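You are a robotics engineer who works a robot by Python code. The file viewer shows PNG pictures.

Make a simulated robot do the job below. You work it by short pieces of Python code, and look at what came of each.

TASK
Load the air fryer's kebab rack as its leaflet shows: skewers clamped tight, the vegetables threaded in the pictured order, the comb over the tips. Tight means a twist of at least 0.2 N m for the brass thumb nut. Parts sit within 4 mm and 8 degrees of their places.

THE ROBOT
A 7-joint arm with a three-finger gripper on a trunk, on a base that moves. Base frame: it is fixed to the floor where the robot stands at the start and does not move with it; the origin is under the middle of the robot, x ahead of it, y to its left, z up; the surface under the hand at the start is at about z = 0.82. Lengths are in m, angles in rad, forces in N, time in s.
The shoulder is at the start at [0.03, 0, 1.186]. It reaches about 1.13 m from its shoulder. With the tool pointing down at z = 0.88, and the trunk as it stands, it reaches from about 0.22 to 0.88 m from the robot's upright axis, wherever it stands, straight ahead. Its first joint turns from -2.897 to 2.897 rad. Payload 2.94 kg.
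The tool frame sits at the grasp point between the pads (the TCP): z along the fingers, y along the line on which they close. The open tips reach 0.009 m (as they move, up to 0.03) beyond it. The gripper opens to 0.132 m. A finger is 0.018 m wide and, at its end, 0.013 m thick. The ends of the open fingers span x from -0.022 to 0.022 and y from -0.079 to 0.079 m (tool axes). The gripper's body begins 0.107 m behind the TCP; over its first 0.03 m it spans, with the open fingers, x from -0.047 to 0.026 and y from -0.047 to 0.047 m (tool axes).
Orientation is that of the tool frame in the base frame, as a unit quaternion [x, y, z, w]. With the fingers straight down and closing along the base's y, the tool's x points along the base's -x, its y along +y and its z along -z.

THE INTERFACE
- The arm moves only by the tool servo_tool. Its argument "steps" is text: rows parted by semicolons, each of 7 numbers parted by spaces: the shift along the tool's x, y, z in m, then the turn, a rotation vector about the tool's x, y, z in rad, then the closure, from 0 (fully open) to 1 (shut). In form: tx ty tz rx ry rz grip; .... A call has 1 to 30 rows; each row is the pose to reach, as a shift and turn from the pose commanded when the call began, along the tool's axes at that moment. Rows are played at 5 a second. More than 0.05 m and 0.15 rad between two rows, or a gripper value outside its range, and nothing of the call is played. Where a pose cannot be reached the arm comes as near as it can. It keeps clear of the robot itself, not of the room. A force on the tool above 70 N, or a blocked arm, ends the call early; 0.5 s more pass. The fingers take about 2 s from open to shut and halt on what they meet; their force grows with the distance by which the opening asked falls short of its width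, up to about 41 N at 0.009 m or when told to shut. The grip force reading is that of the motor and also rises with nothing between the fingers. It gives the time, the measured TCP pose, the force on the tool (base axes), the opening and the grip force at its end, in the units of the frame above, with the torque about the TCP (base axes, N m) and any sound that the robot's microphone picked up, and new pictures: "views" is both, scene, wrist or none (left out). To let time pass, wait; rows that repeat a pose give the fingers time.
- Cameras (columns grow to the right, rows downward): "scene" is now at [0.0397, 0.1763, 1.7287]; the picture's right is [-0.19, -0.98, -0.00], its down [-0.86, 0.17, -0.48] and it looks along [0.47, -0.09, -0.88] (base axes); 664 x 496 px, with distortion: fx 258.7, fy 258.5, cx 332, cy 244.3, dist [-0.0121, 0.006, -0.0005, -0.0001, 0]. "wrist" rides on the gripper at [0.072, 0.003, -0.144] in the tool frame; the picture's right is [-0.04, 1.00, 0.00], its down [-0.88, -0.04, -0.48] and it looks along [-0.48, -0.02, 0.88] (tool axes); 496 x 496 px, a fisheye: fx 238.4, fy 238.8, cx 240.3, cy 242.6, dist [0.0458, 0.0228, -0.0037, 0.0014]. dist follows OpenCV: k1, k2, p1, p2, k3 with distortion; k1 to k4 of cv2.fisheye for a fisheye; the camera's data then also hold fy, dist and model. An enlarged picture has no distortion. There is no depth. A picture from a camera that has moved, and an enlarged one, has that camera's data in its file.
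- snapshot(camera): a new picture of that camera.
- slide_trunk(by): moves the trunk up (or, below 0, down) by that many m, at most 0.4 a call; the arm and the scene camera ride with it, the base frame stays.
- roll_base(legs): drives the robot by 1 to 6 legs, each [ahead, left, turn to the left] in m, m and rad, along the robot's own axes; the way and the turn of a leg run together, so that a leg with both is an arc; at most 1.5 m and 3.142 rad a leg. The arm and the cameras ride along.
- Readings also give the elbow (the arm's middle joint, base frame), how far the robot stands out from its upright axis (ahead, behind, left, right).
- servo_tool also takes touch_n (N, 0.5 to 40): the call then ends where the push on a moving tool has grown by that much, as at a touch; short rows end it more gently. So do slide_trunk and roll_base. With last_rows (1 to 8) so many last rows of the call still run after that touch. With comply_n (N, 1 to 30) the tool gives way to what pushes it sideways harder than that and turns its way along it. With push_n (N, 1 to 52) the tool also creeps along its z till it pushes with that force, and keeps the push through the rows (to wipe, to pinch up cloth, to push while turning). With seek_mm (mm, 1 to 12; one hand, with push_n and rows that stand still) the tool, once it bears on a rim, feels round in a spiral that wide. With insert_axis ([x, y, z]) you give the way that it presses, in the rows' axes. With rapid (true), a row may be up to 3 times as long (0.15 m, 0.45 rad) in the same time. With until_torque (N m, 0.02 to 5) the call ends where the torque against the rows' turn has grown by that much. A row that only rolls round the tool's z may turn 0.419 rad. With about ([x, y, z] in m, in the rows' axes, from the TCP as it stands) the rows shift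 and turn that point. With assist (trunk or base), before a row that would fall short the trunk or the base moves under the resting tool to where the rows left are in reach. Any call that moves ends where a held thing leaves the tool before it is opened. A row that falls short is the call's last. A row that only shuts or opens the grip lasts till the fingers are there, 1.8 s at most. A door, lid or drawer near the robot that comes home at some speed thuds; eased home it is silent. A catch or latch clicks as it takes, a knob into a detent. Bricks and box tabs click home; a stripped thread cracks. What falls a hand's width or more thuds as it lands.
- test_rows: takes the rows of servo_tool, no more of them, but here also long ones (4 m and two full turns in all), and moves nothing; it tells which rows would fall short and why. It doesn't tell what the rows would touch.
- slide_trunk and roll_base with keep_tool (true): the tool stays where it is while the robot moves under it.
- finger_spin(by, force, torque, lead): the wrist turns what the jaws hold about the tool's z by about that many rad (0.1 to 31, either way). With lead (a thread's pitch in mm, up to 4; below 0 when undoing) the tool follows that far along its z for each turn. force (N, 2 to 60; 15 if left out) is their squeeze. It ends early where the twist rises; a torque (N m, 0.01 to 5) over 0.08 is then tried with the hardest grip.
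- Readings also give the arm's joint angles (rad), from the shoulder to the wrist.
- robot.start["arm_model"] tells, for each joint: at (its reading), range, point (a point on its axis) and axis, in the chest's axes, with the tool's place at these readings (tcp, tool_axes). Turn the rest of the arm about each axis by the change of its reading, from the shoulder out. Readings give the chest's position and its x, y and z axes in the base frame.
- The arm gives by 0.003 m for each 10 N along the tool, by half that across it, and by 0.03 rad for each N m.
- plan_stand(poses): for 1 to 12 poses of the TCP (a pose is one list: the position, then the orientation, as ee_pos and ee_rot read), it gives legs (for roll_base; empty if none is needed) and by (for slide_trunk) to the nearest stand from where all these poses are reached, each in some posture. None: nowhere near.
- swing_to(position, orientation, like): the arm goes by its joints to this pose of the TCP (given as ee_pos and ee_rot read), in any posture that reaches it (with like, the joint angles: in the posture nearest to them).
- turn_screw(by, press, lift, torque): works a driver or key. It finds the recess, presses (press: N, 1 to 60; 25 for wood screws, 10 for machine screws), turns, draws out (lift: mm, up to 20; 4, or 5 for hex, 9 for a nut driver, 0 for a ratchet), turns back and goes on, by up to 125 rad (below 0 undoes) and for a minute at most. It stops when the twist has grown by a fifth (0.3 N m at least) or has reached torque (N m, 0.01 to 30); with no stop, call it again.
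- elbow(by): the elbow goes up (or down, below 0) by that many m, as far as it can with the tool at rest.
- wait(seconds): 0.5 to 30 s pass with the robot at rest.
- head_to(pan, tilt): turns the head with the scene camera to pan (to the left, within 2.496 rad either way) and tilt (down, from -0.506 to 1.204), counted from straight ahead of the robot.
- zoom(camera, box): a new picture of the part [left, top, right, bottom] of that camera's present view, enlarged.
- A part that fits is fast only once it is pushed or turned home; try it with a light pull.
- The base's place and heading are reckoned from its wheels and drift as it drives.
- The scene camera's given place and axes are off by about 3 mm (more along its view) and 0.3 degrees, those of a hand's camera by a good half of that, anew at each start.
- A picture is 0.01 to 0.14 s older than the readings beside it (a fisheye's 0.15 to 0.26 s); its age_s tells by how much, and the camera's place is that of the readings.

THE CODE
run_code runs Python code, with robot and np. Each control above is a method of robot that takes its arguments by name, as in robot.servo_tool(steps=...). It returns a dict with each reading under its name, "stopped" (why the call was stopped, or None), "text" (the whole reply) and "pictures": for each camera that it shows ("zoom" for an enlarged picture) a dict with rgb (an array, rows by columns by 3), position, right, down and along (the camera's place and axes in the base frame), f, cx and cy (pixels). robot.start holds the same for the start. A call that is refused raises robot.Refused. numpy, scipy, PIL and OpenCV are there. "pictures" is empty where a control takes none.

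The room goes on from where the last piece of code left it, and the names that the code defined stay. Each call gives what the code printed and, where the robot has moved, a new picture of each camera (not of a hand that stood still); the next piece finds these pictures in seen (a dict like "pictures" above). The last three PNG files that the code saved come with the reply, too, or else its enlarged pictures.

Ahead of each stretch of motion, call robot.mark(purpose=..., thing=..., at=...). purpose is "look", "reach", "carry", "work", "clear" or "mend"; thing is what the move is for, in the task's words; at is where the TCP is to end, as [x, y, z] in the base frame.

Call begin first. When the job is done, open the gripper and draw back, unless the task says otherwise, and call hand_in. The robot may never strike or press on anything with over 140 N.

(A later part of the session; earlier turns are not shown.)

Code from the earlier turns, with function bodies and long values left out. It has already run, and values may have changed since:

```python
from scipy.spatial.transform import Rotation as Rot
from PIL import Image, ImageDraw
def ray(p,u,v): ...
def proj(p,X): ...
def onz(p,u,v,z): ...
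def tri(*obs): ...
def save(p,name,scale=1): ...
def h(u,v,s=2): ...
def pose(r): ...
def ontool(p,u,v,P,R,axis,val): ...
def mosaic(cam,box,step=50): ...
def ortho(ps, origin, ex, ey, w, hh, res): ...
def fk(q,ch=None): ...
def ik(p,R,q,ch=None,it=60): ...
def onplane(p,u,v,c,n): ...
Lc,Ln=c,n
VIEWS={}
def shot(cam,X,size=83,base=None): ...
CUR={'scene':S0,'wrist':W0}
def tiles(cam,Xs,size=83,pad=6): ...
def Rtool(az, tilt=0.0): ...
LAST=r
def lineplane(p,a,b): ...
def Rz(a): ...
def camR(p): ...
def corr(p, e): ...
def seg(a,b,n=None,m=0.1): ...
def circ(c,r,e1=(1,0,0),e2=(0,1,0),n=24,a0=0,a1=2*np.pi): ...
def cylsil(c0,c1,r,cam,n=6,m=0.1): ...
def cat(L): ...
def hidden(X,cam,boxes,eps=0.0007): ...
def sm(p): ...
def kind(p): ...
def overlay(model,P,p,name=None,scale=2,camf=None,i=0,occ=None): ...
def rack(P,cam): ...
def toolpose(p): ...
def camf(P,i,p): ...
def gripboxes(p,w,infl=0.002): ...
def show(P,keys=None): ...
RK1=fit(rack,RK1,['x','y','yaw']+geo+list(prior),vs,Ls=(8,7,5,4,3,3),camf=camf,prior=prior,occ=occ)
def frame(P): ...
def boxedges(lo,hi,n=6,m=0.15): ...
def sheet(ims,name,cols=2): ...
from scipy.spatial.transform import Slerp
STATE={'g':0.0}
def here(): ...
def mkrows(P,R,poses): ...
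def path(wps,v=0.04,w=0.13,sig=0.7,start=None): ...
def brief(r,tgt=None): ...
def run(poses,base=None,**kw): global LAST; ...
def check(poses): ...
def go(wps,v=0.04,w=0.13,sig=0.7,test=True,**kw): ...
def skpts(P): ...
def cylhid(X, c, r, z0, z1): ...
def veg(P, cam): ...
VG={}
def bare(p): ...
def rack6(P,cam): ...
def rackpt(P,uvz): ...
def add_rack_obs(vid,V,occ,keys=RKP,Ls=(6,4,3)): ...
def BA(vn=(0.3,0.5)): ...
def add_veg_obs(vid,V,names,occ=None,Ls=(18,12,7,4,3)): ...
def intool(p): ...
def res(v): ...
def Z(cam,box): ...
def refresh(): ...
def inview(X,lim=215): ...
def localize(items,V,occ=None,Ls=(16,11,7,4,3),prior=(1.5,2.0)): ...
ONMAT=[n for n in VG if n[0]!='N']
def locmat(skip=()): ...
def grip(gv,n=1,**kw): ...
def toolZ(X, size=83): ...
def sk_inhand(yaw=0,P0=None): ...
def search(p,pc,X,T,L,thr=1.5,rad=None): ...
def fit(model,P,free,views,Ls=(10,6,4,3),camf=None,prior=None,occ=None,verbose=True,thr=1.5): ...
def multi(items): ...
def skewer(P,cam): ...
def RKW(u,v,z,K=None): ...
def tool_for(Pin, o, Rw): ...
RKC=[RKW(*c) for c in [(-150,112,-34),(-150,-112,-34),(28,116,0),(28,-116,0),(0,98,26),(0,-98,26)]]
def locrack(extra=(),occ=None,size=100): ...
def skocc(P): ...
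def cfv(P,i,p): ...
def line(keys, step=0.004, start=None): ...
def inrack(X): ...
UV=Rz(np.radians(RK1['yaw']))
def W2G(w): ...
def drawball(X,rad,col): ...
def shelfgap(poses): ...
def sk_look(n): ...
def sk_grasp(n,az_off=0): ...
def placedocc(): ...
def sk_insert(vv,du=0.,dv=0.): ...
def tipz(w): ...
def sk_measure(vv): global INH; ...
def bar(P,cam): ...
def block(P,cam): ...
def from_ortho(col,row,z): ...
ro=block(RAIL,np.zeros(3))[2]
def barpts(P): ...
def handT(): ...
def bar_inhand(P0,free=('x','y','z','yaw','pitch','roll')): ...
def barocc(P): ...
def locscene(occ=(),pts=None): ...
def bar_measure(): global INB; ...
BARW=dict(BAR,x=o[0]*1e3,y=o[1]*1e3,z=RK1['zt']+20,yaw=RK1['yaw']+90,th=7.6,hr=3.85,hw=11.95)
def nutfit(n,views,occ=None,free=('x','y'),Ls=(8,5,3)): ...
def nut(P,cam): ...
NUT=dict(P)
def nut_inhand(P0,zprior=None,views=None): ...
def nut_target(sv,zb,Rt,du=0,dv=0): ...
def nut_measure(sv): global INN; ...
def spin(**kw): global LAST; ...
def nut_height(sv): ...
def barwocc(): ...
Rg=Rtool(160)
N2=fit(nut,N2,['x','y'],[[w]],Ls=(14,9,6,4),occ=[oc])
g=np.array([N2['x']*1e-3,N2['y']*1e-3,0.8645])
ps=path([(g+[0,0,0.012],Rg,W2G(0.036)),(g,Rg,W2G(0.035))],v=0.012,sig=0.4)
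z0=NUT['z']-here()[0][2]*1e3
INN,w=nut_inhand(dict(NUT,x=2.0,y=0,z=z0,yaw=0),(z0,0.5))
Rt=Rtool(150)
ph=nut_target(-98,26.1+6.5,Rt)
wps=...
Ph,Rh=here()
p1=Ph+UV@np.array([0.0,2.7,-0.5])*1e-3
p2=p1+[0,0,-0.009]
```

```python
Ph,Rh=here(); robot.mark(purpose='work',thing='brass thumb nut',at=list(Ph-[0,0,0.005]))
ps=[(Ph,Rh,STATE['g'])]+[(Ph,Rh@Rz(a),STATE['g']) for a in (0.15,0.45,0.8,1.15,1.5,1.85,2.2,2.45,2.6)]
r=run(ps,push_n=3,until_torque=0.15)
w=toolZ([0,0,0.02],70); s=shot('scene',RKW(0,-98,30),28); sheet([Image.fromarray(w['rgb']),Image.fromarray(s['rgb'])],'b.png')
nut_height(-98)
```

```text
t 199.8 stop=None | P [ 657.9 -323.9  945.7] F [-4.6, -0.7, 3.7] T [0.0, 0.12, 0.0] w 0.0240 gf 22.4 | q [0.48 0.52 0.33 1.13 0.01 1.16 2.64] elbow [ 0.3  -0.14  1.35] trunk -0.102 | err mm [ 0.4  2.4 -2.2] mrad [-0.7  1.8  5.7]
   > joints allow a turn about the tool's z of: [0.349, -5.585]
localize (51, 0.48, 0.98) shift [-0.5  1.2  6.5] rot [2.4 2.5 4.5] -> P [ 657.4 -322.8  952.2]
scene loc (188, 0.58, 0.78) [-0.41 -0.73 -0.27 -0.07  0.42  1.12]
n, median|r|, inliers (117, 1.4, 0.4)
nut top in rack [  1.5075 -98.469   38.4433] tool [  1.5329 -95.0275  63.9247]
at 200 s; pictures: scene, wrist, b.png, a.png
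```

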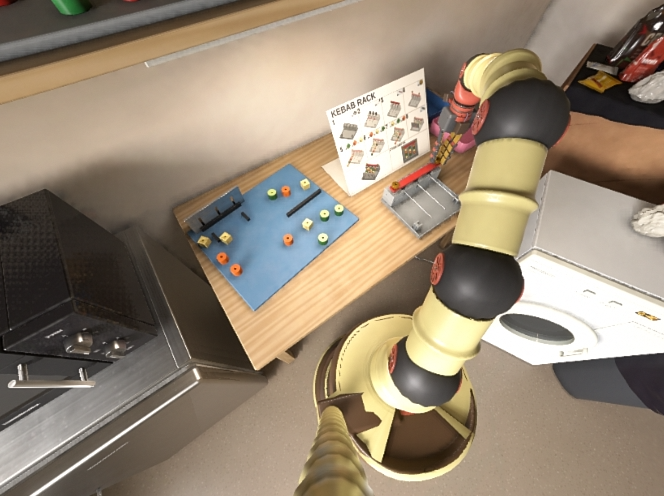

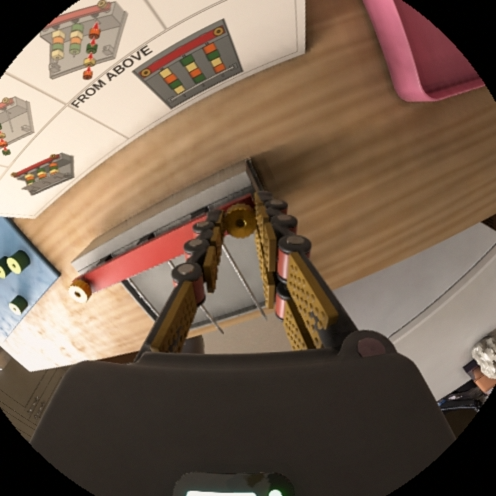

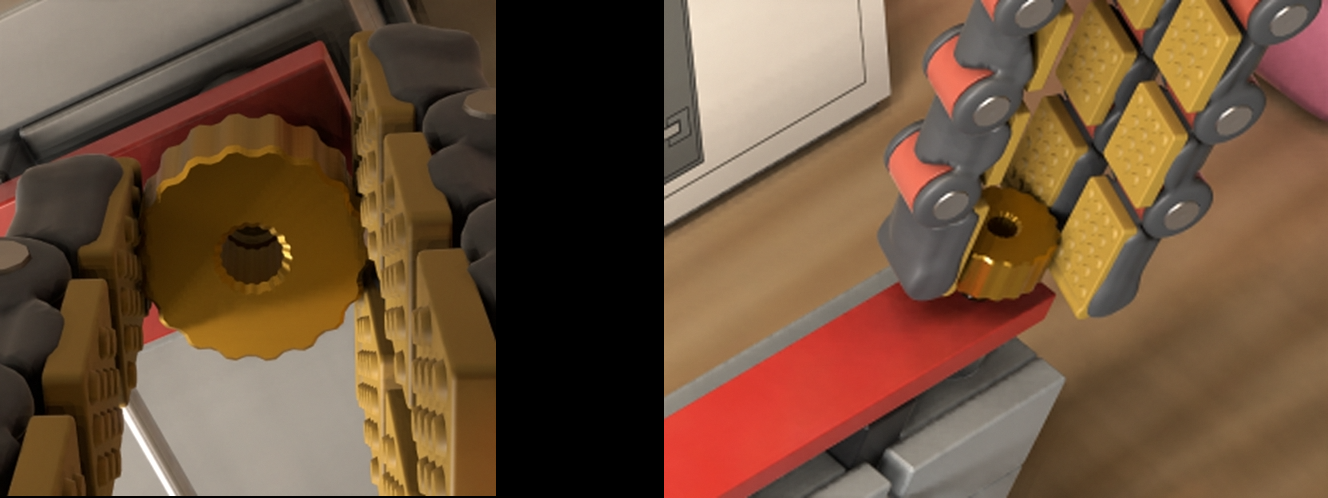

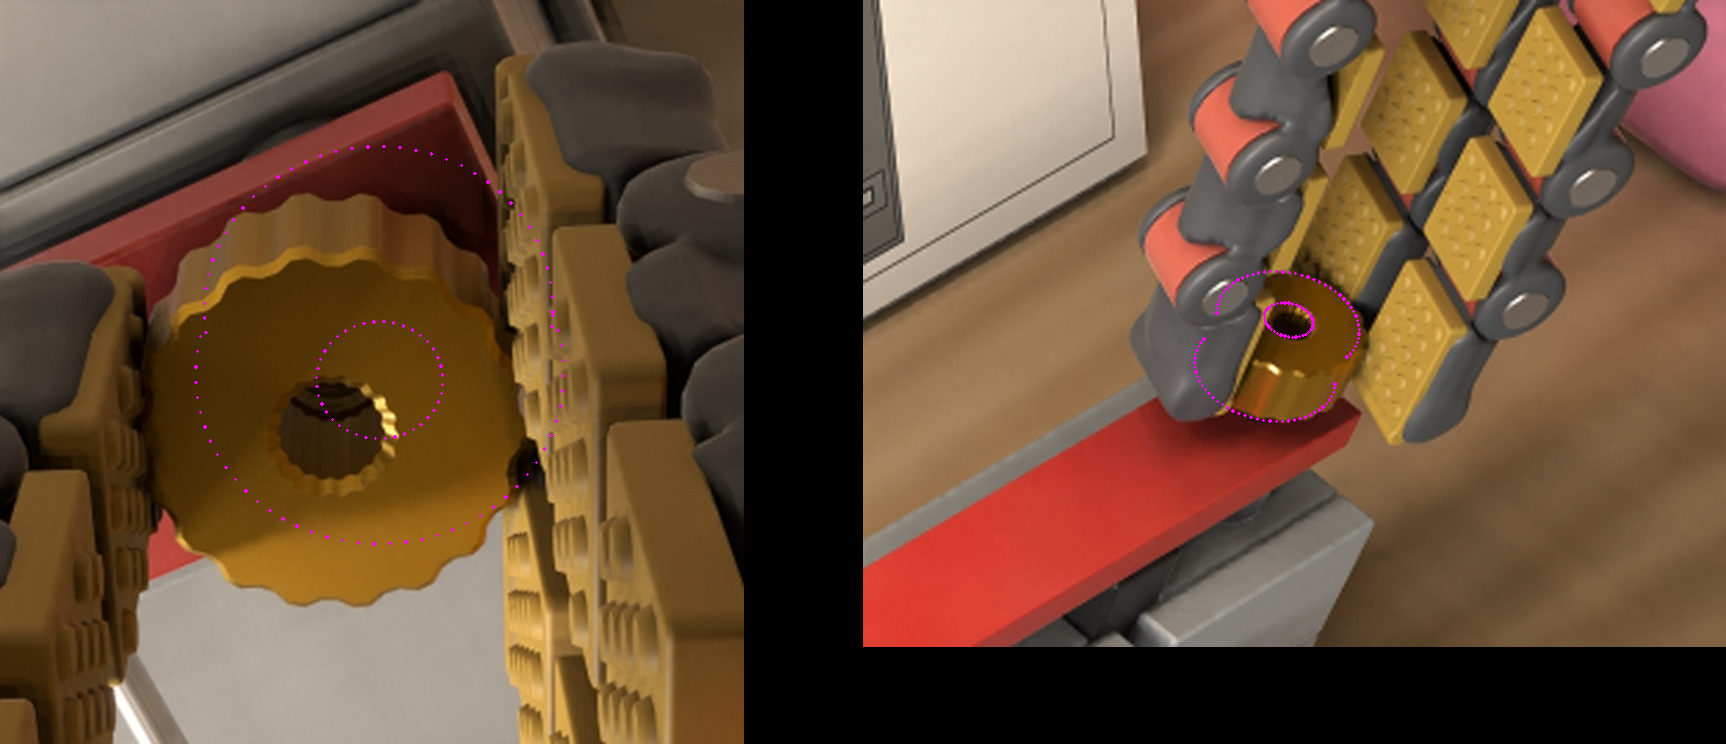

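```python
refresh(); Ph,Rh=here()
r=run([(Ph+np.array([-1.6,-0.3,0])*1e-3,Rh,STATE['g'])])
r=spin(by=25,lead=1.0,torque=0.3,force=15)
w=toolZ([0,0,0.02],70); s=shot('scene',RKW(0,-98,30),28); sheet([Image.fromarray(w['rgb']),Image.fromarray(s['rgb'])],'b.png')
```

```text
t 200.1 stop=None | P [ 657.6 -324.4  945.4] F [-0.5, 0.9, 2.1] T [0.04, 0.06, -0.02] w 0.0240 gf 22.2 | q [0.48 0.52 0.33 1.14 0.01 1.15 2.64] elbow [ 0.3  -0.14  1.35] trunk -0.102 | err mm [ 1.3 -0.2 -0.2] mrad [ 0.7 -3.2 -2.4]
   > joints allow a turn about the tool's z of: [0.349, -5.585]
t 265.5 stop=None | P [ 657.8 -324.3  941.9] F [-0.6, -0.9, -0.2] T [0.03, 0.0, -0.01] w 0.0356 gf 0.0 | q [0.48 0.51 0.34 1.15 0.   1.13 2.66] elbow [ 0.3  -0.14  1.35] trunk -0.102
   > mean force: [-0.37, -0.09, -0.03]
   > fingers rolled: 18.85
   > strokes: 7
at 266 s; pictures: scene, wrist, b.png
```

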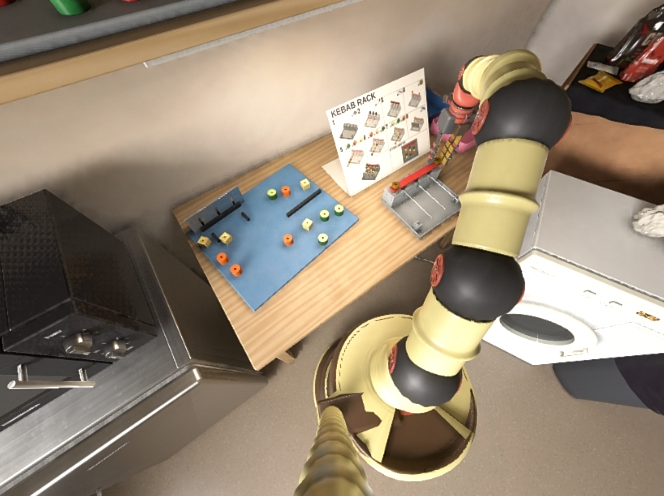

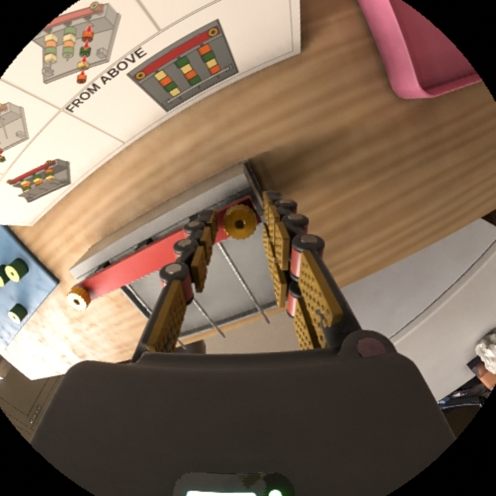

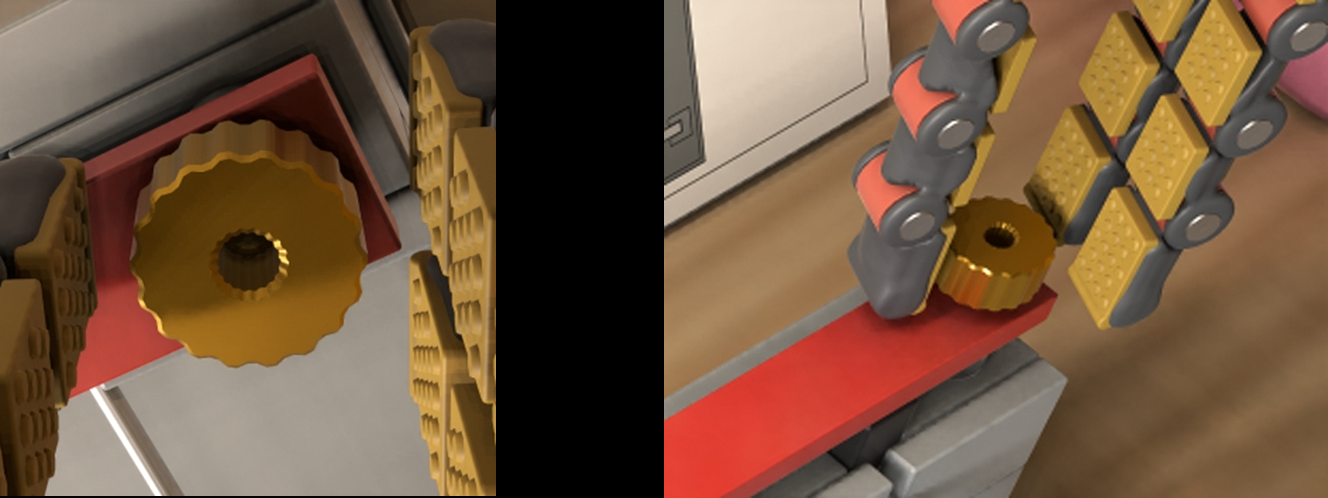

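```python
r=spin(by=12,lead=1.0,torque=0.3,force=15)
NUTS=[98,-98]
# has the rack itself shifted? fit it from the scene camera
Vs=tiles('scene',RKC,70); oc=gripboxes(CUR['wrist'],LAST['width'],.006)+placedocc()+barwocc()
K=fit(rack6,RK1,['x','y','yaw'],[Vs],Ls=(6,4,3,3),occ=[oc]); show(K,['x','y','yaw']); show(RK1,['x','y','yaw'])
Vm=[shot('scene',frame(VG[n])[0],40) for n in ('G3','G2','Y4','G4')]
for n,v in zip(('G3','G2','Y4','G4'),Vm):
    P=fit(veg,VG[n],['x','y'],[[v]],Ls=(5,3),verbose=False); print(n,round(P['x']-VG[n]['x'],2),round(P['y']-VG[n]['y'],2))
w=toolZ([0,0,0.02],70); s=shot('scene',RKW(0,-98,30),28); sheet([Image.fromarray(w['rgb']),Image.fromarray(s['rgb'])],'b.png')
```

```text
t 297.9 stop=the twist at the wrist rose to the torque asked for | P [ 656.5 -326.1  939.9] F [-1.0, 0.1, 0.3] T [0.03, 0.02, -0.01] w 0.0356 gf 0.0 | q [ 0.48  0.51  0.34  1.14  0.    1.13 -0.34] elbow [ 0.3  -0.14  1.35] trunk -0.102
   > mean force: [-0.49, 0.3, 0.07]
   > fingers rolled: 4.049
   > strokes: 4
   > stopped: the twist at the wrist rose to the torque asked for
n, median|r|, inliers (193, 0.5, 0.85)
{'x': 617.14, 'y': -235.74, 'yaw': 24.04}
{'x': 617.64, 'y': -236.43, 'yaw': 23.8}
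G3 -0.2 -0.07
G2 -0.27 -0.06
Y4 -0.37 0.01
G4 -0.27 -0.04
at 298 s; pictures: scene, wrist, b.png
```

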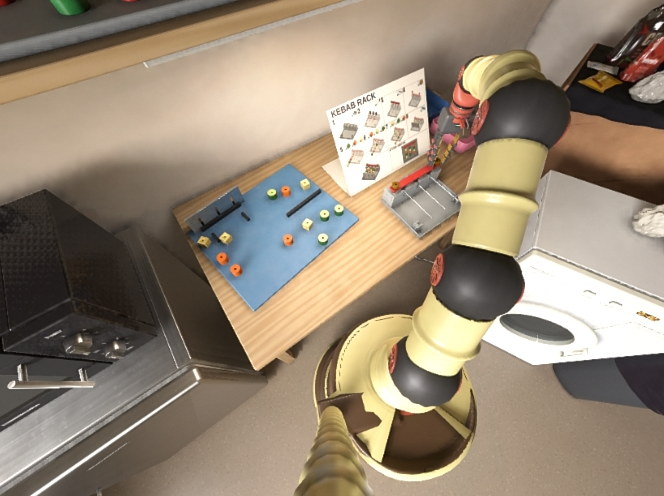

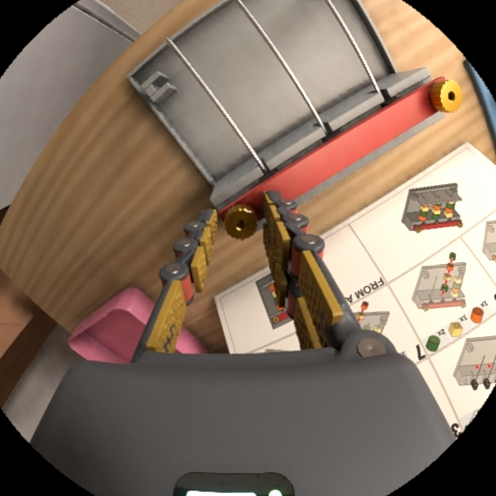

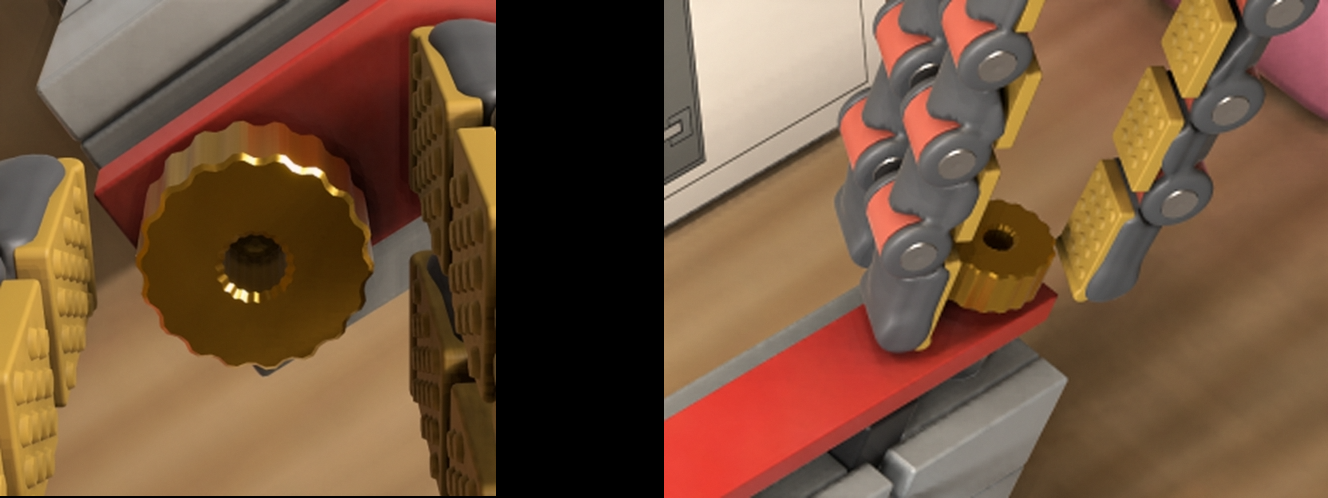

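```python
RK1.update(x=K['x']+0.27,y=K['y']+0.04,yaw=K['yaw']); UV=Rz(np.radians(RK1['yaw']))
def setrack():
    global UV,RKC
    UV=Rz(np.radians(RK1['yaw'])); BARW['x'],BARW['y']=RKW(-0.1,-0.3,0)[:2]*1e3; BARW['yaw']=RK1['yaw']+90
    RKC=[RKW(*c) for c in [(-160,112,-34),(-160,-112,-34),(28,116,0),(28,-116,0),(0,98,36),(0,-98,36)]]
setrack()
def rodm(P,cam):
    # rod in rack coords: v0,z0 at the block face, v1,z1 at the tip, ut = tip
    a=RKW(-24,P['v0'],P['z0']); b=RKW(P['ut'],P['v1'],P['z1']); d=(b-a)/np.linalg.norm(b-a); s=np.cross(d,b-cam); s/=np.linalg.norm(s)
    X,T=seg(a+d*P.get('_from',0)*1e-3,b-d*0.011,40,0.01); rad=np.full(40,0.002)
    L=[(X,T)]+[seg(b-d*0.009+k*s*0.002,b+k*s*0.0007,6,.12) for k in (1,-1)]+[(np.array([b+s*k*0.0002 for k in(-1,0,1)]),np.array([s]*3))]
    X,T=cat(L); return X,T,[],np.ones(len(X),bool),np.r_[rad,np.zeros(15)]
oc=placedocc()+barwocc()
Vw=localize([(rack6,RK1)],tiles('wrist',RKC,90),occ=oc,Ls=(10,7,5,4,3)); Vs,ds=locscene(oc)
ROD={}
for v in (62,0,-62):
    P=dict(v0=v,z0=-11.3,v1=v,z1=-11.3,ut=-155)
    P=fit(rodm,P,['v0','z0','v1','z1'],[Vw,Vs],Ls=(10,7,4,3),verbose=False); P=fit(rodm,P,['v0','z0','v1','z1','ut'],[Vw,Vs],Ls=(5,4,3)); show(P); print(P['_sd']); ROD[v]=P
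mm=multi([(rodm,ROD[v]) for v in ROD])
sheet([overlay(mm,{},shot('wrist',RKW(-140,-62,-11),70),scale=1.3),overlay(mm,{},corr(shot('scene',RKW(-130,0,-11),55),ds),scale=1.3)],'a.png')
```

```text
localize (166, 0.52, 0.78) shift [0.6 0.9 2.3] rot [-1.   0.9 -2. ] -> P [ 657.1 -325.2  942.2]
scene loc (184, 0.44, 0.89) [-0.32 -0.13 -0.43 -0.05  0.01 -0.06]
n, median|r|, inliers (87, 0.33, 0.89)
{'v0': 61.96, 'z0': -9.58, 'v1': 62.89, 'z1': -8.79, 'ut': -154.08}
{'v0': 0.13, 'z0': 0.21, 'v1': 0.13, 'z1': 0.19, 'ut': 0.31}
n, median|r|, inliers (107, 0.19, 0.87)
{'v0': 0.04, 'z0': -9.01, 'v1': 0.03, 'z1': -8.78, 'ut': -154.38}
{'v0': 0.09, 'z0': 0.22, 'v1': 0.08, 'z1': 0.17, 'ut': 0.16}
n, median|r|, inliers (110, 0.19, 0.95)
{'v0': -62.53, 'z0': -8.68, 'v1': -62.88, 'z1': -8.52, 'ut': -154.86}
{'v0': 0.09, 'z0': 0.26, 'v1': 0.09, 'z1': 0.21, 'ut': 0.18}
at 298 s; pictures: a.png
```

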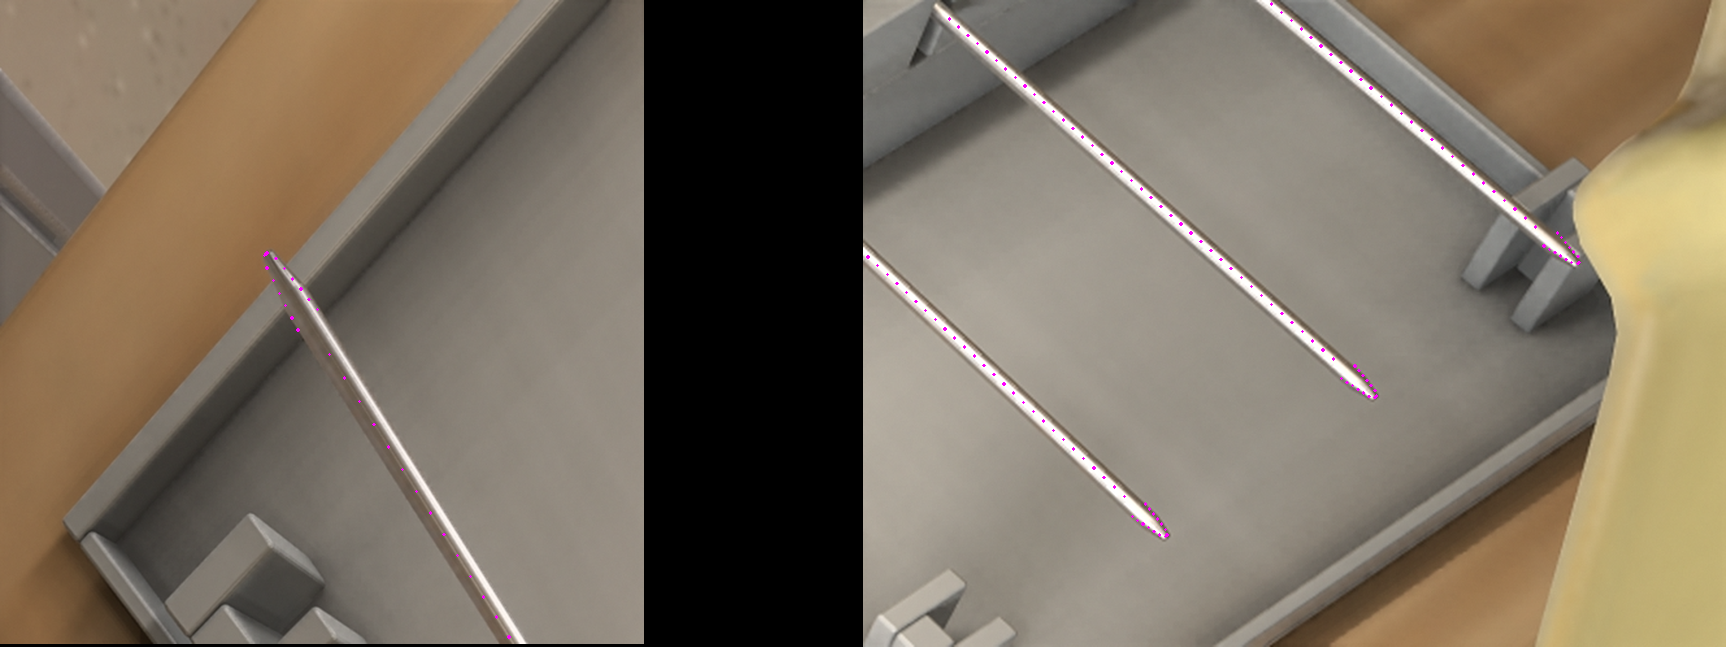

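```python
def mkblock(a,b,z,hw,th,n):
    a=from_ortho(*a,z*1e-3); b=from_ortho(*b,z*1e-3); c=(a+b)/2*1e3
    return dict(x=c[0],y=c[1],z=z,yaw=np.degrees(np.arctan2(*(a-b)[[1,0]])),hl=np.linalg.norm(a-b)*500,hw=hw,th=th,_n=n)
vs=[VIEWS['s0m'],VIEWS['s1m']]
B1=mkblock((438,365),(482,430),841,4.3,10,8); B1=fit(block,B1,['x','y','yaw','hl','hw'],vs,Ls=(6,4,3)); show(B1)
B2_=mkblock((241,497),(286,562),841,4.3,10,8); B2_=fit(block,dict(B2_,hl=B1['hl'],hw=B1['hw'],yaw=B1['yaw']),['x','y'],vs,Ls=(6,4,3)); show(B2_)
RF=mkblock((164,452),(428,274),847,5,16,20); RF=fit(block,RF,['x','y','yaw','hl','hw','th'],vs,Ls=(6,4,3)); show(RF)
def comb(P,cam):
    # origin: middle of the top face; x along it
    o,R=frame(P); hl,hw,H,sw,sd=P['hl'],P['hw'],P['H'],P['sw'],P['sd']
    L=[seg((-hl,s*hw,0),(hl,s*hw,0),30,.03) for s in(-1,1)]+[seg((t*hl,-hw,0),(t*hl,hw,0),2,.35) for t in(-1,1)]+[seg((t*hl,s*hw,0),(t*hl,s*hw,-H),14,.05) for s in(-1,1) for t in(-1,1)]
    ed=[-hl]+[x for v in(-62,0,62) for x in (v-sw,v+sw)]+[hl]; B=[((-hl,-hw,-sd),(hl,hw,0))]
    for s in(-1,1):
        for v in(-62,0,62): L+=[seg((v+t*sw,s*hw,-sd),(v+t*sw,s*hw,-H),8,.06) for t in(-1,1)]+[seg((v-sw,s*hw,-sd),(v+sw,s*hw,-sd),2,.35)]
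        for k in range(4): L.append(seg((ed[2*k],s*hw,-H),(ed[2*k+1],s*hw,-H),5,.12))
    for k in range(4): B.append(((ed[2*k],-hw,-H),(ed[2*k+1],hw,0)))
    X,T=cat(L); return o+X@R.T*1e-3,T@R.T,[(o,R,np.array(a)*1e-3,np.array(b)*1e-3) for a,b in B]
bl=from_ortho(135,484,.831); br=from_ortho(461,268,.831); print(bl,br,np.linalg.norm(bl-br))
for zt in (0.905,0.91,0.915,0.92): print(zt,from_ortho(66,377,zt),from_ortho(422,144,zt))
S_c=shot('scene',[0.61,0.46,0.87],75); save(S_c,'a.png',2)
```

```text
n, median|r|, inliers (86, 0.41, 0.95)
{'x': 608.39, 'y': 371.78, 'z': 841.0, 'yaw': 33.37, 'hl': 19.97, 'hw': 4.9, 'th': 10.0}
n, median|r|, inliers (106, 0.59, 0.77)
{'x': 541.31, 'y': 471.52, 'z': 841.0, 'yaw': 33.37, 'hl': 19.97, 'hw': 4.9, 'th': 10.0}
n, median|r|, inliers (160, 0.23, 0.96)
{'x': 621.88, 'y': 453.45, 'z': 847.0, 'yaw': 123.96, 'hl': 80.13, 'hw': 4.01, 'th': 16.8}
[0.57   0.5401 0.831 ] [0.6806 0.3729 0.831 ] 0.20055032356117017
0.905 [0.5765 0.5425 0.905 ] [0.686  0.3749 0.905 ]
0.91 [0.5733 0.5403 0.91  ] [0.6821 0.3737 0.91  ]
0.915 [0.57   0.5381 0.915 ] [0.6782 0.3725 0.915 ]
0.92 [0.5667 0.5358 0.92  ] [0.6743 0.3713 0.92  ]
at 298 s; pictures: a.png
```

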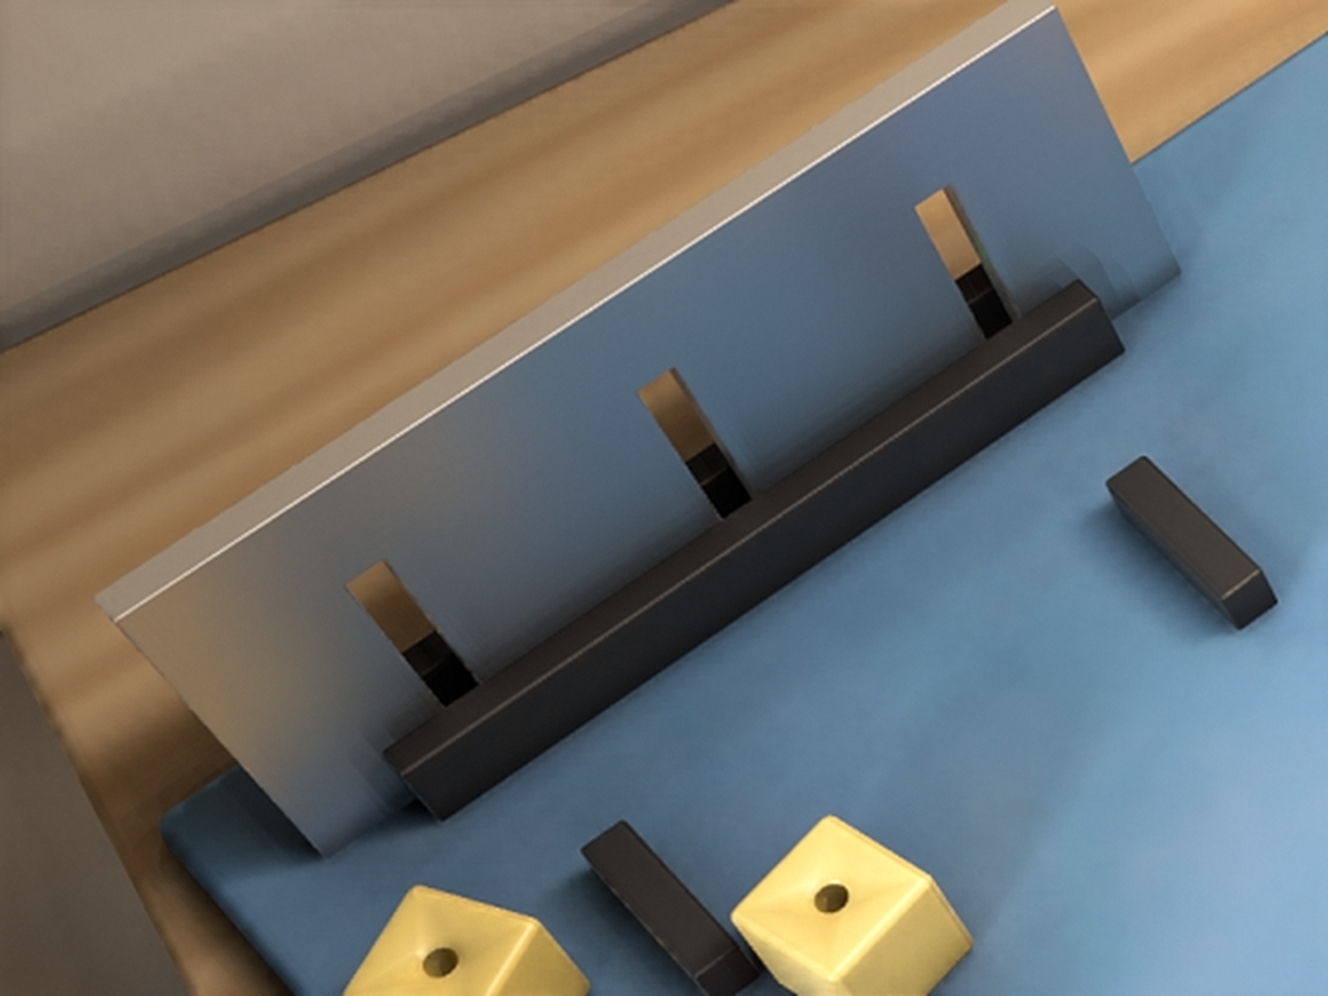

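```python
c=(bl+br)/2*1e3+4*np.array([.83,.56,0])
COMB=dict(x=c[0],y=c[1],z=912,yaw=123.6,hl=100,hw=4,H=81,sw=4,sd=28)
rfo=block(RF,np.zeros(3))[2]
COMB=fit(comb,COMB,['x','y','z','yaw','hl','hw','H','sw','sd'],vs+[[S_c]],Ls=(10,7,5,3,3),occ=[rfo]*3,prior=dict(H=(81,.5),z=(912,1))); show(COMB)
B2_=fit(block,dict(B2_,x=541,y=469),['x','y'],[[S_c]],Ls=(12,8,4,3),occ=[veg(dict(VG['Y2'],_cube=True),np.zeros(3))[2]]); show(B2_)
overlay(multi([(comb,COMB),(block,B1),(block,B2_),(block,RF)]),{},S_c,'a.png')
# hand point cloud (tool frame, m)
def boxpts(lo,hi,st=4.):
    g=[np.linspace(a,b,max(2,int((b-a)/st)+1)) for a,b in zip(lo,hi)]; X=np.stack(np.meshgrid(*g,indexing='ij'),-1).reshape(-1,3)
    return X[((X==np.array(lo))|(X==np.array(hi))).any(1)]
def handpts(w):
    a=w*500; t=30.2; L=[]
    for sgn,xs in ((1,[(4,22),(-22,-4)]),(-1,[(-9,9)])):
        for x0,x1 in xs:
            for (y0,y1,z0,z1,e,st) in ((a,a+13,t-22,t,0,3),(a+1,a+21,t-60,t-22,1,4),(a+2,a+25,-110,t-60,1.5,7)):
                X=boxpts((x0-e,y0,z0),(x1+e,y1,z1),st); X[:,1]*=sgn; L.append(X)
    L+=[boxpts((-50,-55,-175),(30,55,-107),12),boxpts((55,-20,-178),(102,26,-132),10),boxpts((-42,-42,-310),(42,42,-175),20)]
    return np.concatenate(L)*1e-3
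def sdbox(X,b):
    o,R,lo,hi=b; x=(X-o)@R; d=np.maximum(np.array(lo)-x,x-np.array(hi)); return np.linalg.norm(np.maximum(d,0),axis=1)+np.minimum(d.max(1),0)
def vegsd(X,P):
    o,R=frame(P); r,H=P['r']*1e-3,P['H']*1e-3
    if P.get('_cube'): return sdbox(X,(o,R,(-r,-r,-H),(r,r,0)))
    x=(X-o)@R; d=np.stack([np.hypot(x[:,0],x[:,1])-r,np.maximum(x[:,2],-H-x[:,2])],1); return np.linalg.norm(np.maximum(d,0),axis=1)+np.minimum(d.max(1),0)
le1=np.array([0.634,-0.0105,0.824]); lu=np.array([0.8117,-0.3944,0.8195])-le1; lw=np.linalg.norm(lu); lu/=lw; lv=np.cross(Ln,lu); lv*=np.sign(lv[2])
LEAF=(le1,np.stack([lu,lv,np.cross(lu,lv)],1),(-0.003,-0.003,-0.003),(lw+.003,0.303,0.003))
FIX={'B1':block(B1,np.zeros(3))[2][0],'B2':block(B2_,np.zeros(3))[2][0],'rail':ro[0],'RF':rfo[0],'leaf':LEAF}
o,R=frame(COMB); FIX['comb']=(o,R,(-.101,-.005,-.082),(.101,.005,0.001))
def clearance(P,R,w,skip=(),pts=None):
    X=P+(handpts(w) if pts is None else pts)@R.T; d={k:sdbox(X,b).min() for k,b in FIX.items() if k not in skip}
    d.update({n:vegsd(X,VG[n]).min() for n in ONMAT if n not in skip}); k=min(d,key=d.get); return round(d[k]*1e3,1),k
ZM=0.8310; ALPHA=30; S0=-8.
def pickpose(n,wz,opt,h0=13.3):
    # wz: azimuth toward which the fingers lean
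    P=VG[n]; w=np.array([np.cos(np.radians(wz)),np.sin(np.radians(wz)),0]); R=Rtool(wz+180,ALPHA) if opt=='B' else Rtool(wz,-ALPHA)
    tip=np.array([P['x']*1e-3,P['y']*1e-3,ZM+h0*1e-3])-w*S0*1e-3
    return tip-R[:,2]*0.0302,R
def threadR(opt): return Rtool(RK1['yaw'],-(90-ALPHA)) if opt=='B' else Rtool(RK1['yaw']+180,90-ALPHA)
ch=np.array(LAST['chest position']); QT={}
for opt,v in (('B',62),('B',0),('A',0),('A',-62)):
    R=threadR(opt); p=RKW(-175,v,-9)-R[:,2]*.028; qs=np.array([1.0,0.2,0.6,1.7,1.3,1.1,0.5 if opt=='B' else -2.5]); q,e=ik(p,R,qs,ch); QT[opt,v]=q; print(opt,v,q.round(2),round(e,4))
```

```text
n, median|r|, inliers (530, 0.28, 0.95)
{'x': 628.34, 'y': 457.7, 'z': 911.8, 'yaw': 123.9, 'hl': 99.93, 'hw': 3.89, 'H': 81.07, 'sw': 3.93, 'sd': 23.17}
n, median|r|, inliers (47, 0.6, 0.72)
{'x': 541.41, 'y': 471.57, 'z': 841.0, 'yaw': 33.37, 'hl': 19.97, 'hw': 4.9, 'th': 10.0}
B 62 [1.13 0.04 0.72 1.98 1.37 1.08 0.45] 0.0
B 0 [1.13 0.16 0.67 1.84 1.33 1.1  0.53] 0.0
A 0 [ 1.13  0.15  0.69  1.83  1.33  1.1  -2.61] 0.0
A -62 [ 1.13  0.28  0.63  1.68  1.29  1.12 -2.52] 0.0
at 298 s; pictures: a.png
```

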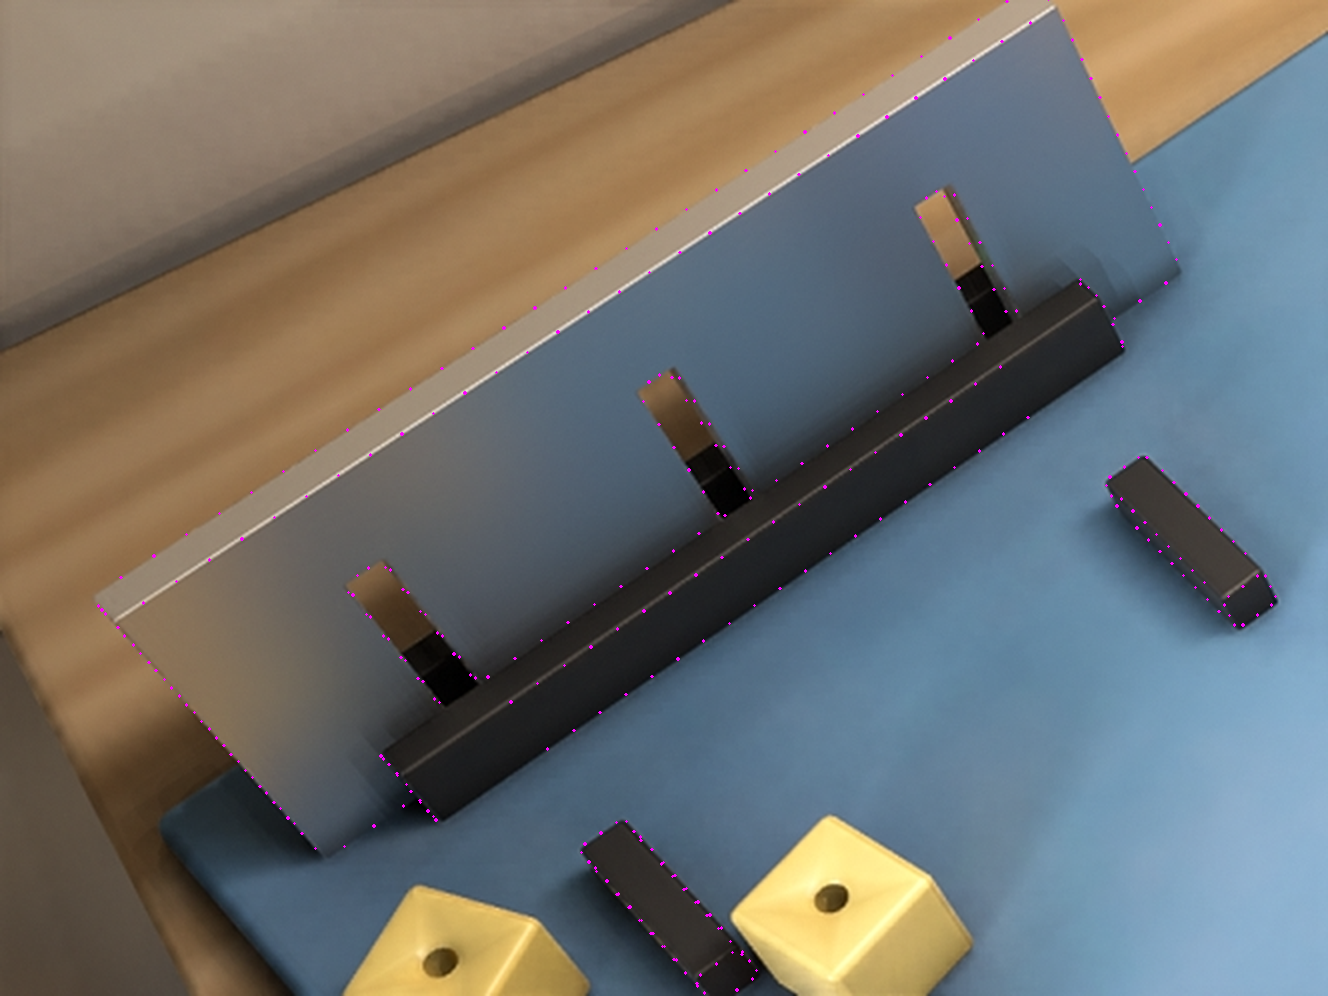

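```python
HP=handpts(0.042)
def ikpick(p,R,opt):
    qt=QT[opt,0]; q=qt.copy(); p0,R0_,_=fk(q,ch); sl=Slerp([0,1],Rot.from_matrix([R0_,R])); mn=9
    for t in np.linspace(0,1,9)[1:]:
        pp=p0+(p-p0)*t+np.array([0,0,0.08*np.sin(np.pi*t)]); q,e=ik(pp,sl(t).as_matrix(),q,ch,12); mn=min(mn,abs(q[5]))
    return q,e,mn,np.degrees(np.linalg.norm(Rot.from_matrix(R0_.T@R).as_rotvec()))
def scan(n,opt,azs=None):
    P=VG[n]
    if azs is None: azs=[(P['yaw']+90*k+180)%360-180 for k in range(4)] if P['_cube'] else range(-180,180,30)
    for wz in azs:
        p,R=pickpose(n,wz,opt); c=clearance(p,R,0,skip=(n,),pts=HP)
        if c[0]<1: print(n,opt,round(wz),'blocked',c); continue
        q,e,mn,ang=ikpick(p,R,opt); J=fk(q,ch)[2]
        print(n,opt,round(wz),'clear',c,'rot',round(ang),'q',q.round(2),'FAIL' if e>1e-3 else '','minj6',round(mn,2),'wrist',J[5].round(2))
for n in ('Y1','Y2','Y3','Y4'):
    for opt in 'BA': scan(n,opt)
for n in ('O3','G4'):
    for opt in 'BA': scan(n,opt)
```

```text
49 clear (np.float64(10.2), 'G2') rot 163 q [-0.13  0.41 -0.17  2.42  1.34  0.35  3.  ] FAIL minj6 0.26 wrist [0.44 0.05 1.11]
Y3 B 139 clear (np.float64(16.0), 'G2') rot 107 q [-0.12  0.65 -0.06  1.8   0.42  1.15  3.  ] FAIL minj6 0.58 wrist [0.63 0.07 1.1 ]
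Y3 B -131 clear (np.float64(10.0), 'G2') rot 93 q [-0.43  0.64  0.12  1.55 -0.21  1.32  2.83]  minj6 0.58 wrist [0.62 0.27 1.1 ]
Y3 A -41 clear (np.float64(16.7), 'G2') rot 135 q [-0.58  0.16  0.46  1.92 -0.89  0.67 -1.1 ]  minj6 0.37 wrist [0.42 0.26 1.1 ]
Y3 A 49 clear (np.float64(2.6), 'G2') rot 163 q [-0.15  0.36 -0.08  2.38  1.39  0.33  1.13]  minj6 0.26 wrist [0.43 0.06 1.1 ]
Y3 A 139 clear (np.float64(25.2), 'G4') rot 107 q [-0.12  0.58  0.08  1.72  0.42  1.16  0.59]  minj6 0.58 wrist [0.63 0.07 1.1 ]
Y3 A -131 clear (np.float64(13.7), 'G2') rot 93 q [-0.43  0.63  0.14  1.55 -0.21  1.32 -0.31]  minj6 0.58 wrist [0.62 0.27 1.1 ]
Y4 B 22 clear (np.float64(22.2), 'O4') rot 178 q [-0.18  0.21  0.62  1.56  0.4   0.25 -0.57]  minj6 0.25 wrist [0.57 0.09 1.1 ]
Y4 B 112 blocked (np.float64(-2.4), 'leaf')
Y4 B -158 clear (np.float64(19.2), 'O4') rot 90 q [-0.24  1.18 -0.1   0.8  -0.07  1.78  3.  ] FAIL minj6 0.58 wrist [0.84 0.2  1.1 ]
Y4 B -68 clear (np.float64(15.1), 'rail') rot 119 q [-0.42  0.66  0.19  1.39 -0.63  1.02  1.99]  minj6 0.51 wrist [0.65 0.28 1.1 ]
Y4 A 22 clear (np.float64(22.2), 'O4') rot 178 q [-0.17 -0.31  1.66  0.59  0.21  0.63 -3.  ] FAIL minj6 0.63 wrist [0.58 0.09 1.15]
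Y4 A 112 blocked (np.float64(-2.4), 'leaf')
Y4 A -158 clear (np.float64(19.2), 'O4') rot 90 q [-0.24  1.18 -0.09  0.8  -0.07  1.78 -0.13]  minj6 0.58 wrist [0.84 0.2  1.1 ]
Y4 A -68 clear (np.float64(15.0), 'rail') rot 119 q [-0.42  0.66  0.2   1.39 -0.63  1.02 -1.15]  minj6 0.51 wrist [0.65 0.28 1.1 ]
O3 B -180 clear (np.float64(21.3), 'Y3') rot 92 q [-0.38  0.67  0.02  1.66  0.19  1.3   3.  ] FAIL minj6 0.56 wrist [0.62 0.23 1.1 ]
O3 B -150 clear (np.float64(27.3), 'Y3') rot 90 q [-0.49  0.65  0.09  1.58 -0.02  1.35  3.  ] FAIL minj6 0.55 wrist [0.6 0.3 1.1]
O3 B -120 clear (np.float64(31.2), 'Y3') rot 95 q [-0.6   0.61  0.12  1.62 -0.23  1.29  2.82]  minj6 0.54 wrist [0.55 0.36 1.1 ]
O3 B -90 clear (np.float64(28.9), 'Y3') rot 107 q [-0.7   0.5   0.18  1.73 -0.44  1.13  2.54]  minj6 0.48 wrist [0.48 0.38 1.1 ]
O3 B -60 clear (np.float64(42.8), 'Y3') rot 123 q [-0.76  0.35  0.27  1.88 -0.67  0.9   2.3 ]  minj6 0.42 wrist [0.41 0.36 1.1 ]
O3 B -30 clear (np.float64(47.7), 'Y3') rot 143 q [-0.75  0.16  0.4   2.01 -0.94  0.64  2.07]  minj6 0.3 wrist [0.36 0.3  1.1 ]
O3 B 0 clear (np.float64(35.6), 'Y3') rot 163 q [-0.65  0.38 -0.17  2.48  1.65 -0.31 -1.07]  minj6 0.11 wrist [0.34 0.23 1.1 ]
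O3 B 30 clear (np.float64(30.9), 'Y3') rot 176 q [-0.47  0.33 -0.14  2.52  2.86  0.1   3.  ] FAIL minj6 0.07 wrist [0.36 0.16 1.1 ]
O3 B 60 clear (np.float64(27.0), 'Y3') rot 155 q [-0.28  0.39 -0.17  2.46  1.36  0.37  3.  ] FAIL minj6 0.28 wrist [0.41 0.11 1.1 ]
O3 B 90 clear (np.float64(37.4), 'Y3') rot 135 q [-0.2   0.48 -0.16  2.28  0.93  0.66  3.  ] FAIL minj6 0.45 wrist [0.48 0.09 1.1 ]
O3 B 120 clear (np.float64(46.4), 'Y3') rot 117 q [-0.22  0.57 -0.12  2.06  0.64  0.92  3.  ] FAIL minj6 0.54 wrist [0.55 0.11 1.1 ]
O3 B 150 clear (np.float64(32.0), 'Y3') rot 102 q [-0.28  0.63 -0.06  1.84  0.41  1.14  3.  ] FAIL minj6 0.55 wrist [0.6  0.16 1.1 ]
O3 A -180 clear (np.float64(31.6), 'Y3') rot 92 q [-0.38  0.63  0.08  1.63  0.19  1.3   0.28]  minj6 0.56 wrist [0.62 0.23 1.1 ]
O3 A -150 clear (np.float64(27.4), 'Y3') rot 90 q [-0.49  0.65  0.09  1.57 -0.02  1.35 -0.02]  minj6 0.55 wrist [0.6 0.3 1.1]
O3 A -120 clear (np.float64(32.5), 'Y3') rot 95 q [-0.6   0.6   0.13  1.61 -0.23  1.29 -0.33]  minj6 0.54 wrist [0.55 0.36 1.1 ]
O3 A -90 clear (np.float64(39.4), 'Y3') rot 107 q [-0.7   0.49  0.19  1.72 -0.44  1.13 -0.6 ]  minj6 0.48 wrist [0.48 0.38 1.1 ]
O3 A -60 clear (np.float64(50.9), 'Y3') rot 123 q [-0.76  0.34  0.29  1.87 -0.67  0.9  -0.85]  minj6 0.42 wrist [0.41 0.36 1.1 ]
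O3 A -30 clear (np.float64(36.6), 'Y3') rot 143 q [-0.75  0.14  0.42  1.99 -0.93  0.64 -1.08]  minj6 0.31 wrist [0.36 0.3  1.1 ]
O3 A 0 clear (np.float64(27.2), 'Y3') rot 163 q [-0.65 -0.37  1.05  1.76 -0.88  0.4  -1.71]  minj6 0.23 wrist [0.34 0.23 1.1 ]
O3 A 30 clear (np.float64(30.9), 'Y3') rot 176 q [-0.47  0.18  0.13  2.37  2.8   0.08  0.3 ]  minj6 0.07 wrist [0.36 0.16 1.1 ]
O3 A 60 clear (np.float64(23.6), 'Y3') rot 155 q [-0.29  0.32 -0.04  2.39  1.39  0.36  1.08]  minj6 0.29 wrist [0.41 0.11 1.1 ]
O3 A 90 clear (np.float64(24.6), 'Y3') rot 135 q [-0.21  0.37  0.04  2.18  0.94  0.65  0.99]  minj6 0.46 wrist [0.48 0.09 1.1 ]
O3 A 120 clear (np.float64(39.0), 'Y3') rot 117 q [-0.22  0.47  0.07  1.96  0.64  0.92  0.8 ]  minj6 0.54 wrist [0.55 0.11 1.1 ]
O3 A 150 clear (np.float64(44.8), 'Y3') rot 102 q [-0.28  0.57  0.08  1.76  0.41  1.15  0.56]  minj6 0.55 wrist [0.6  0.16 1.1 ]
G4 B -180 clear (np.float64(33.4), 'Y3') rot 92 q [-0.22  0.53  0.12  1.78  0.11  1.24  3.  ] FAIL minj6 0.61 wrist [0.6  0.12 1.1 ]
G4 B -150 clear (np.float64(29.8), 'G2') rot 90 q [-0.34  0.5   0.17  1.74 -0.1   1.25  3.  ] FAIL minj6 0.61 wrist [0.58 0.19 1.1 ]
G4 B -120 clear (np.float64(24.9), 'Y3') rot 95 q [-0.46  0.43  0.22  1.8  -0.31  1.16  2.74]  minj6 0.58 wrist [0.53 0.24 1.1 ]
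G4 B -90 clear (np.float64(13.7), 'Y3') rot 107 q [-0.55  0.3   0.3   1.91 -0.53  1.    2.5 ]  minj6 0.53 wrist [0.46 0.26 1.1 ]
G4 B -60 clear (np.float64(20.2), 'Y3') rot 123 q [-0.6   0.12  0.42  2.03 -0.79  0.78  2.28]  minj6 0.43 wrist [0.39 0.24 1.1 ]
G4 B -30 clear (np.float64(23.0), 'Y3') rot 143 q [-0.57 -0.16  0.68  2.07 -1.04  0.54  2.  ]  minj6 0.27 wrist [0.34 0.19 1.1 ]
G4 B 0 clear (np.float64(22.4), 'Y3') rot 163 q [-0.41  0.19 -0.01  2.57  1.09 -0.23 -0.73] FAIL minj6 0.07 wrist [0.33 0.13 1.11]
G4 B 30 clear (np.float64(36.7), 'Y3') rot 176 q [-0.2   0.24 -0.15  2.57  2.19  0.15  3.  ] FAIL minj6 0.06 wrist [0.37 0.07 1.13]
G4 B 60 clear (np.float64(39.3), 'G2') rot 155 q [-0.    0.33 -0.17  2.55  1.27  0.47  3.  ] FAIL minj6 0.4 wrist [ 0.39 -0.    1.1 ]
G4 B 90 clear (np.float64(27.3), 'Y3') rot 135 q [ 0.04  0.42 -0.14  2.35  0.85  0.73  3.  ] FAIL minj6 0.54 wrist [ 0.46 -0.02  1.1 ]
G4 B 120 clear (np.float64(23.5), 'Y3') rot 117 q [-0.    0.5  -0.08  2.13  0.56  0.95  3.  ] FAIL minj6 0.61 wrist [0.53 0.   1.1 ]
G4 B 150 clear (np.float64(19.6), 'Y3') rot 102 q [-0.1   0.53  0.01  1.93  0.33  1.13  3.  ] FAIL minj6 0.61 wrist [0.58 0.05 1.1 ]
G4 A -180 clear (np.float64(20.5), 'Y3') rot 92 q [-0.22  0.51  0.15  1.75  0.11  1.24  0.15]  minj6 0.62 wrist [0.6  0.12 1.1 ]
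G4 A -150 clear (np.float64(34.1), 'Y3') rot 90 q [-0.34  0.49  0.18  1.73 -0.1   1.25 -0.13]  minj6 0.61 wrist [0.58 0.19 1.1 ]
G4 A -120 clear (np.float64(35.1), 'G2') rot 95 q [-0.46  0.42  0.24  1.79 -0.31  1.16 -0.4 ]  minj6 0.58 wrist [0.53 0.24 1.1 ]
G4 A -90 clear (np.float64(24.0), 'Y3') rot 107 q [-0.55  0.29  0.32  1.9  -0.53  1.   -0.64]  minj6 0.53 wrist [0.46 0.26 1.1 ]
G4 A -60 clear (np.float64(20.2), 'Y3') rot 123 q [-0.6   0.11  0.44  2.02 -0.78  0.78 -0.86]  minj6 0.43 wrist [0.39 0.24 1.1 ]
G4 A -30 clear (np.float64(25.3), 'Y3') rot 143 q [-0.57 -0.17  0.69  2.06 -1.04  0.54 -1.15]  minj6 0.27 wrist [0.34 0.19 1.1 ]
G4 A 0 clear (np.float64(33.5), 'Y3') rot 163 q [-0.41 -0.88  1.43  1.76 -0.54  0.4  -2.28]  minj6 0.4 wrist [0.32 0.12 1.1 ]
G4 A 30 clear (np.float64(36.1), 'G2') rot 176 q [-0.17  0.11  0.12  2.52  2.11  0.2   0.72]  minj6 0.13 wrist [0.34 0.05 1.1 ]
G4 A 60 clear (np.float64(28.4), 'Y3') rot 155 q [-0.01  0.22  0.04  2.44  1.27  0.47  0.93]  minj6 0.41 wrist [0.39 0.   1.1 ]
G4 A 90 clear (np.float64(19.2), 'Y3') rot 135 q [0.04 0.29 0.11 2.22 0.84 0.73 0.83]  minj6 0.54 wrist [ 0.46 -0.02  1.1 ]
G4 A 120 clear (np.float64(23.5), 'Y3') rot 117 q [-0.01  0.38  0.13  2.02  0.56  0.96  0.65]  minj6 0.61 wrist [0.53 0.   1.1 ]
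G4 A 150 clear (np.float64(15.4), 'Y3') rot 102 q [-0.1   0.47  0.14  1.85  0.33  1.14  0.41]  minj6 0.62 wrist [0.58 0.05 1.1 ]
at 298 s; pictures: none, as the robot has not moved
```

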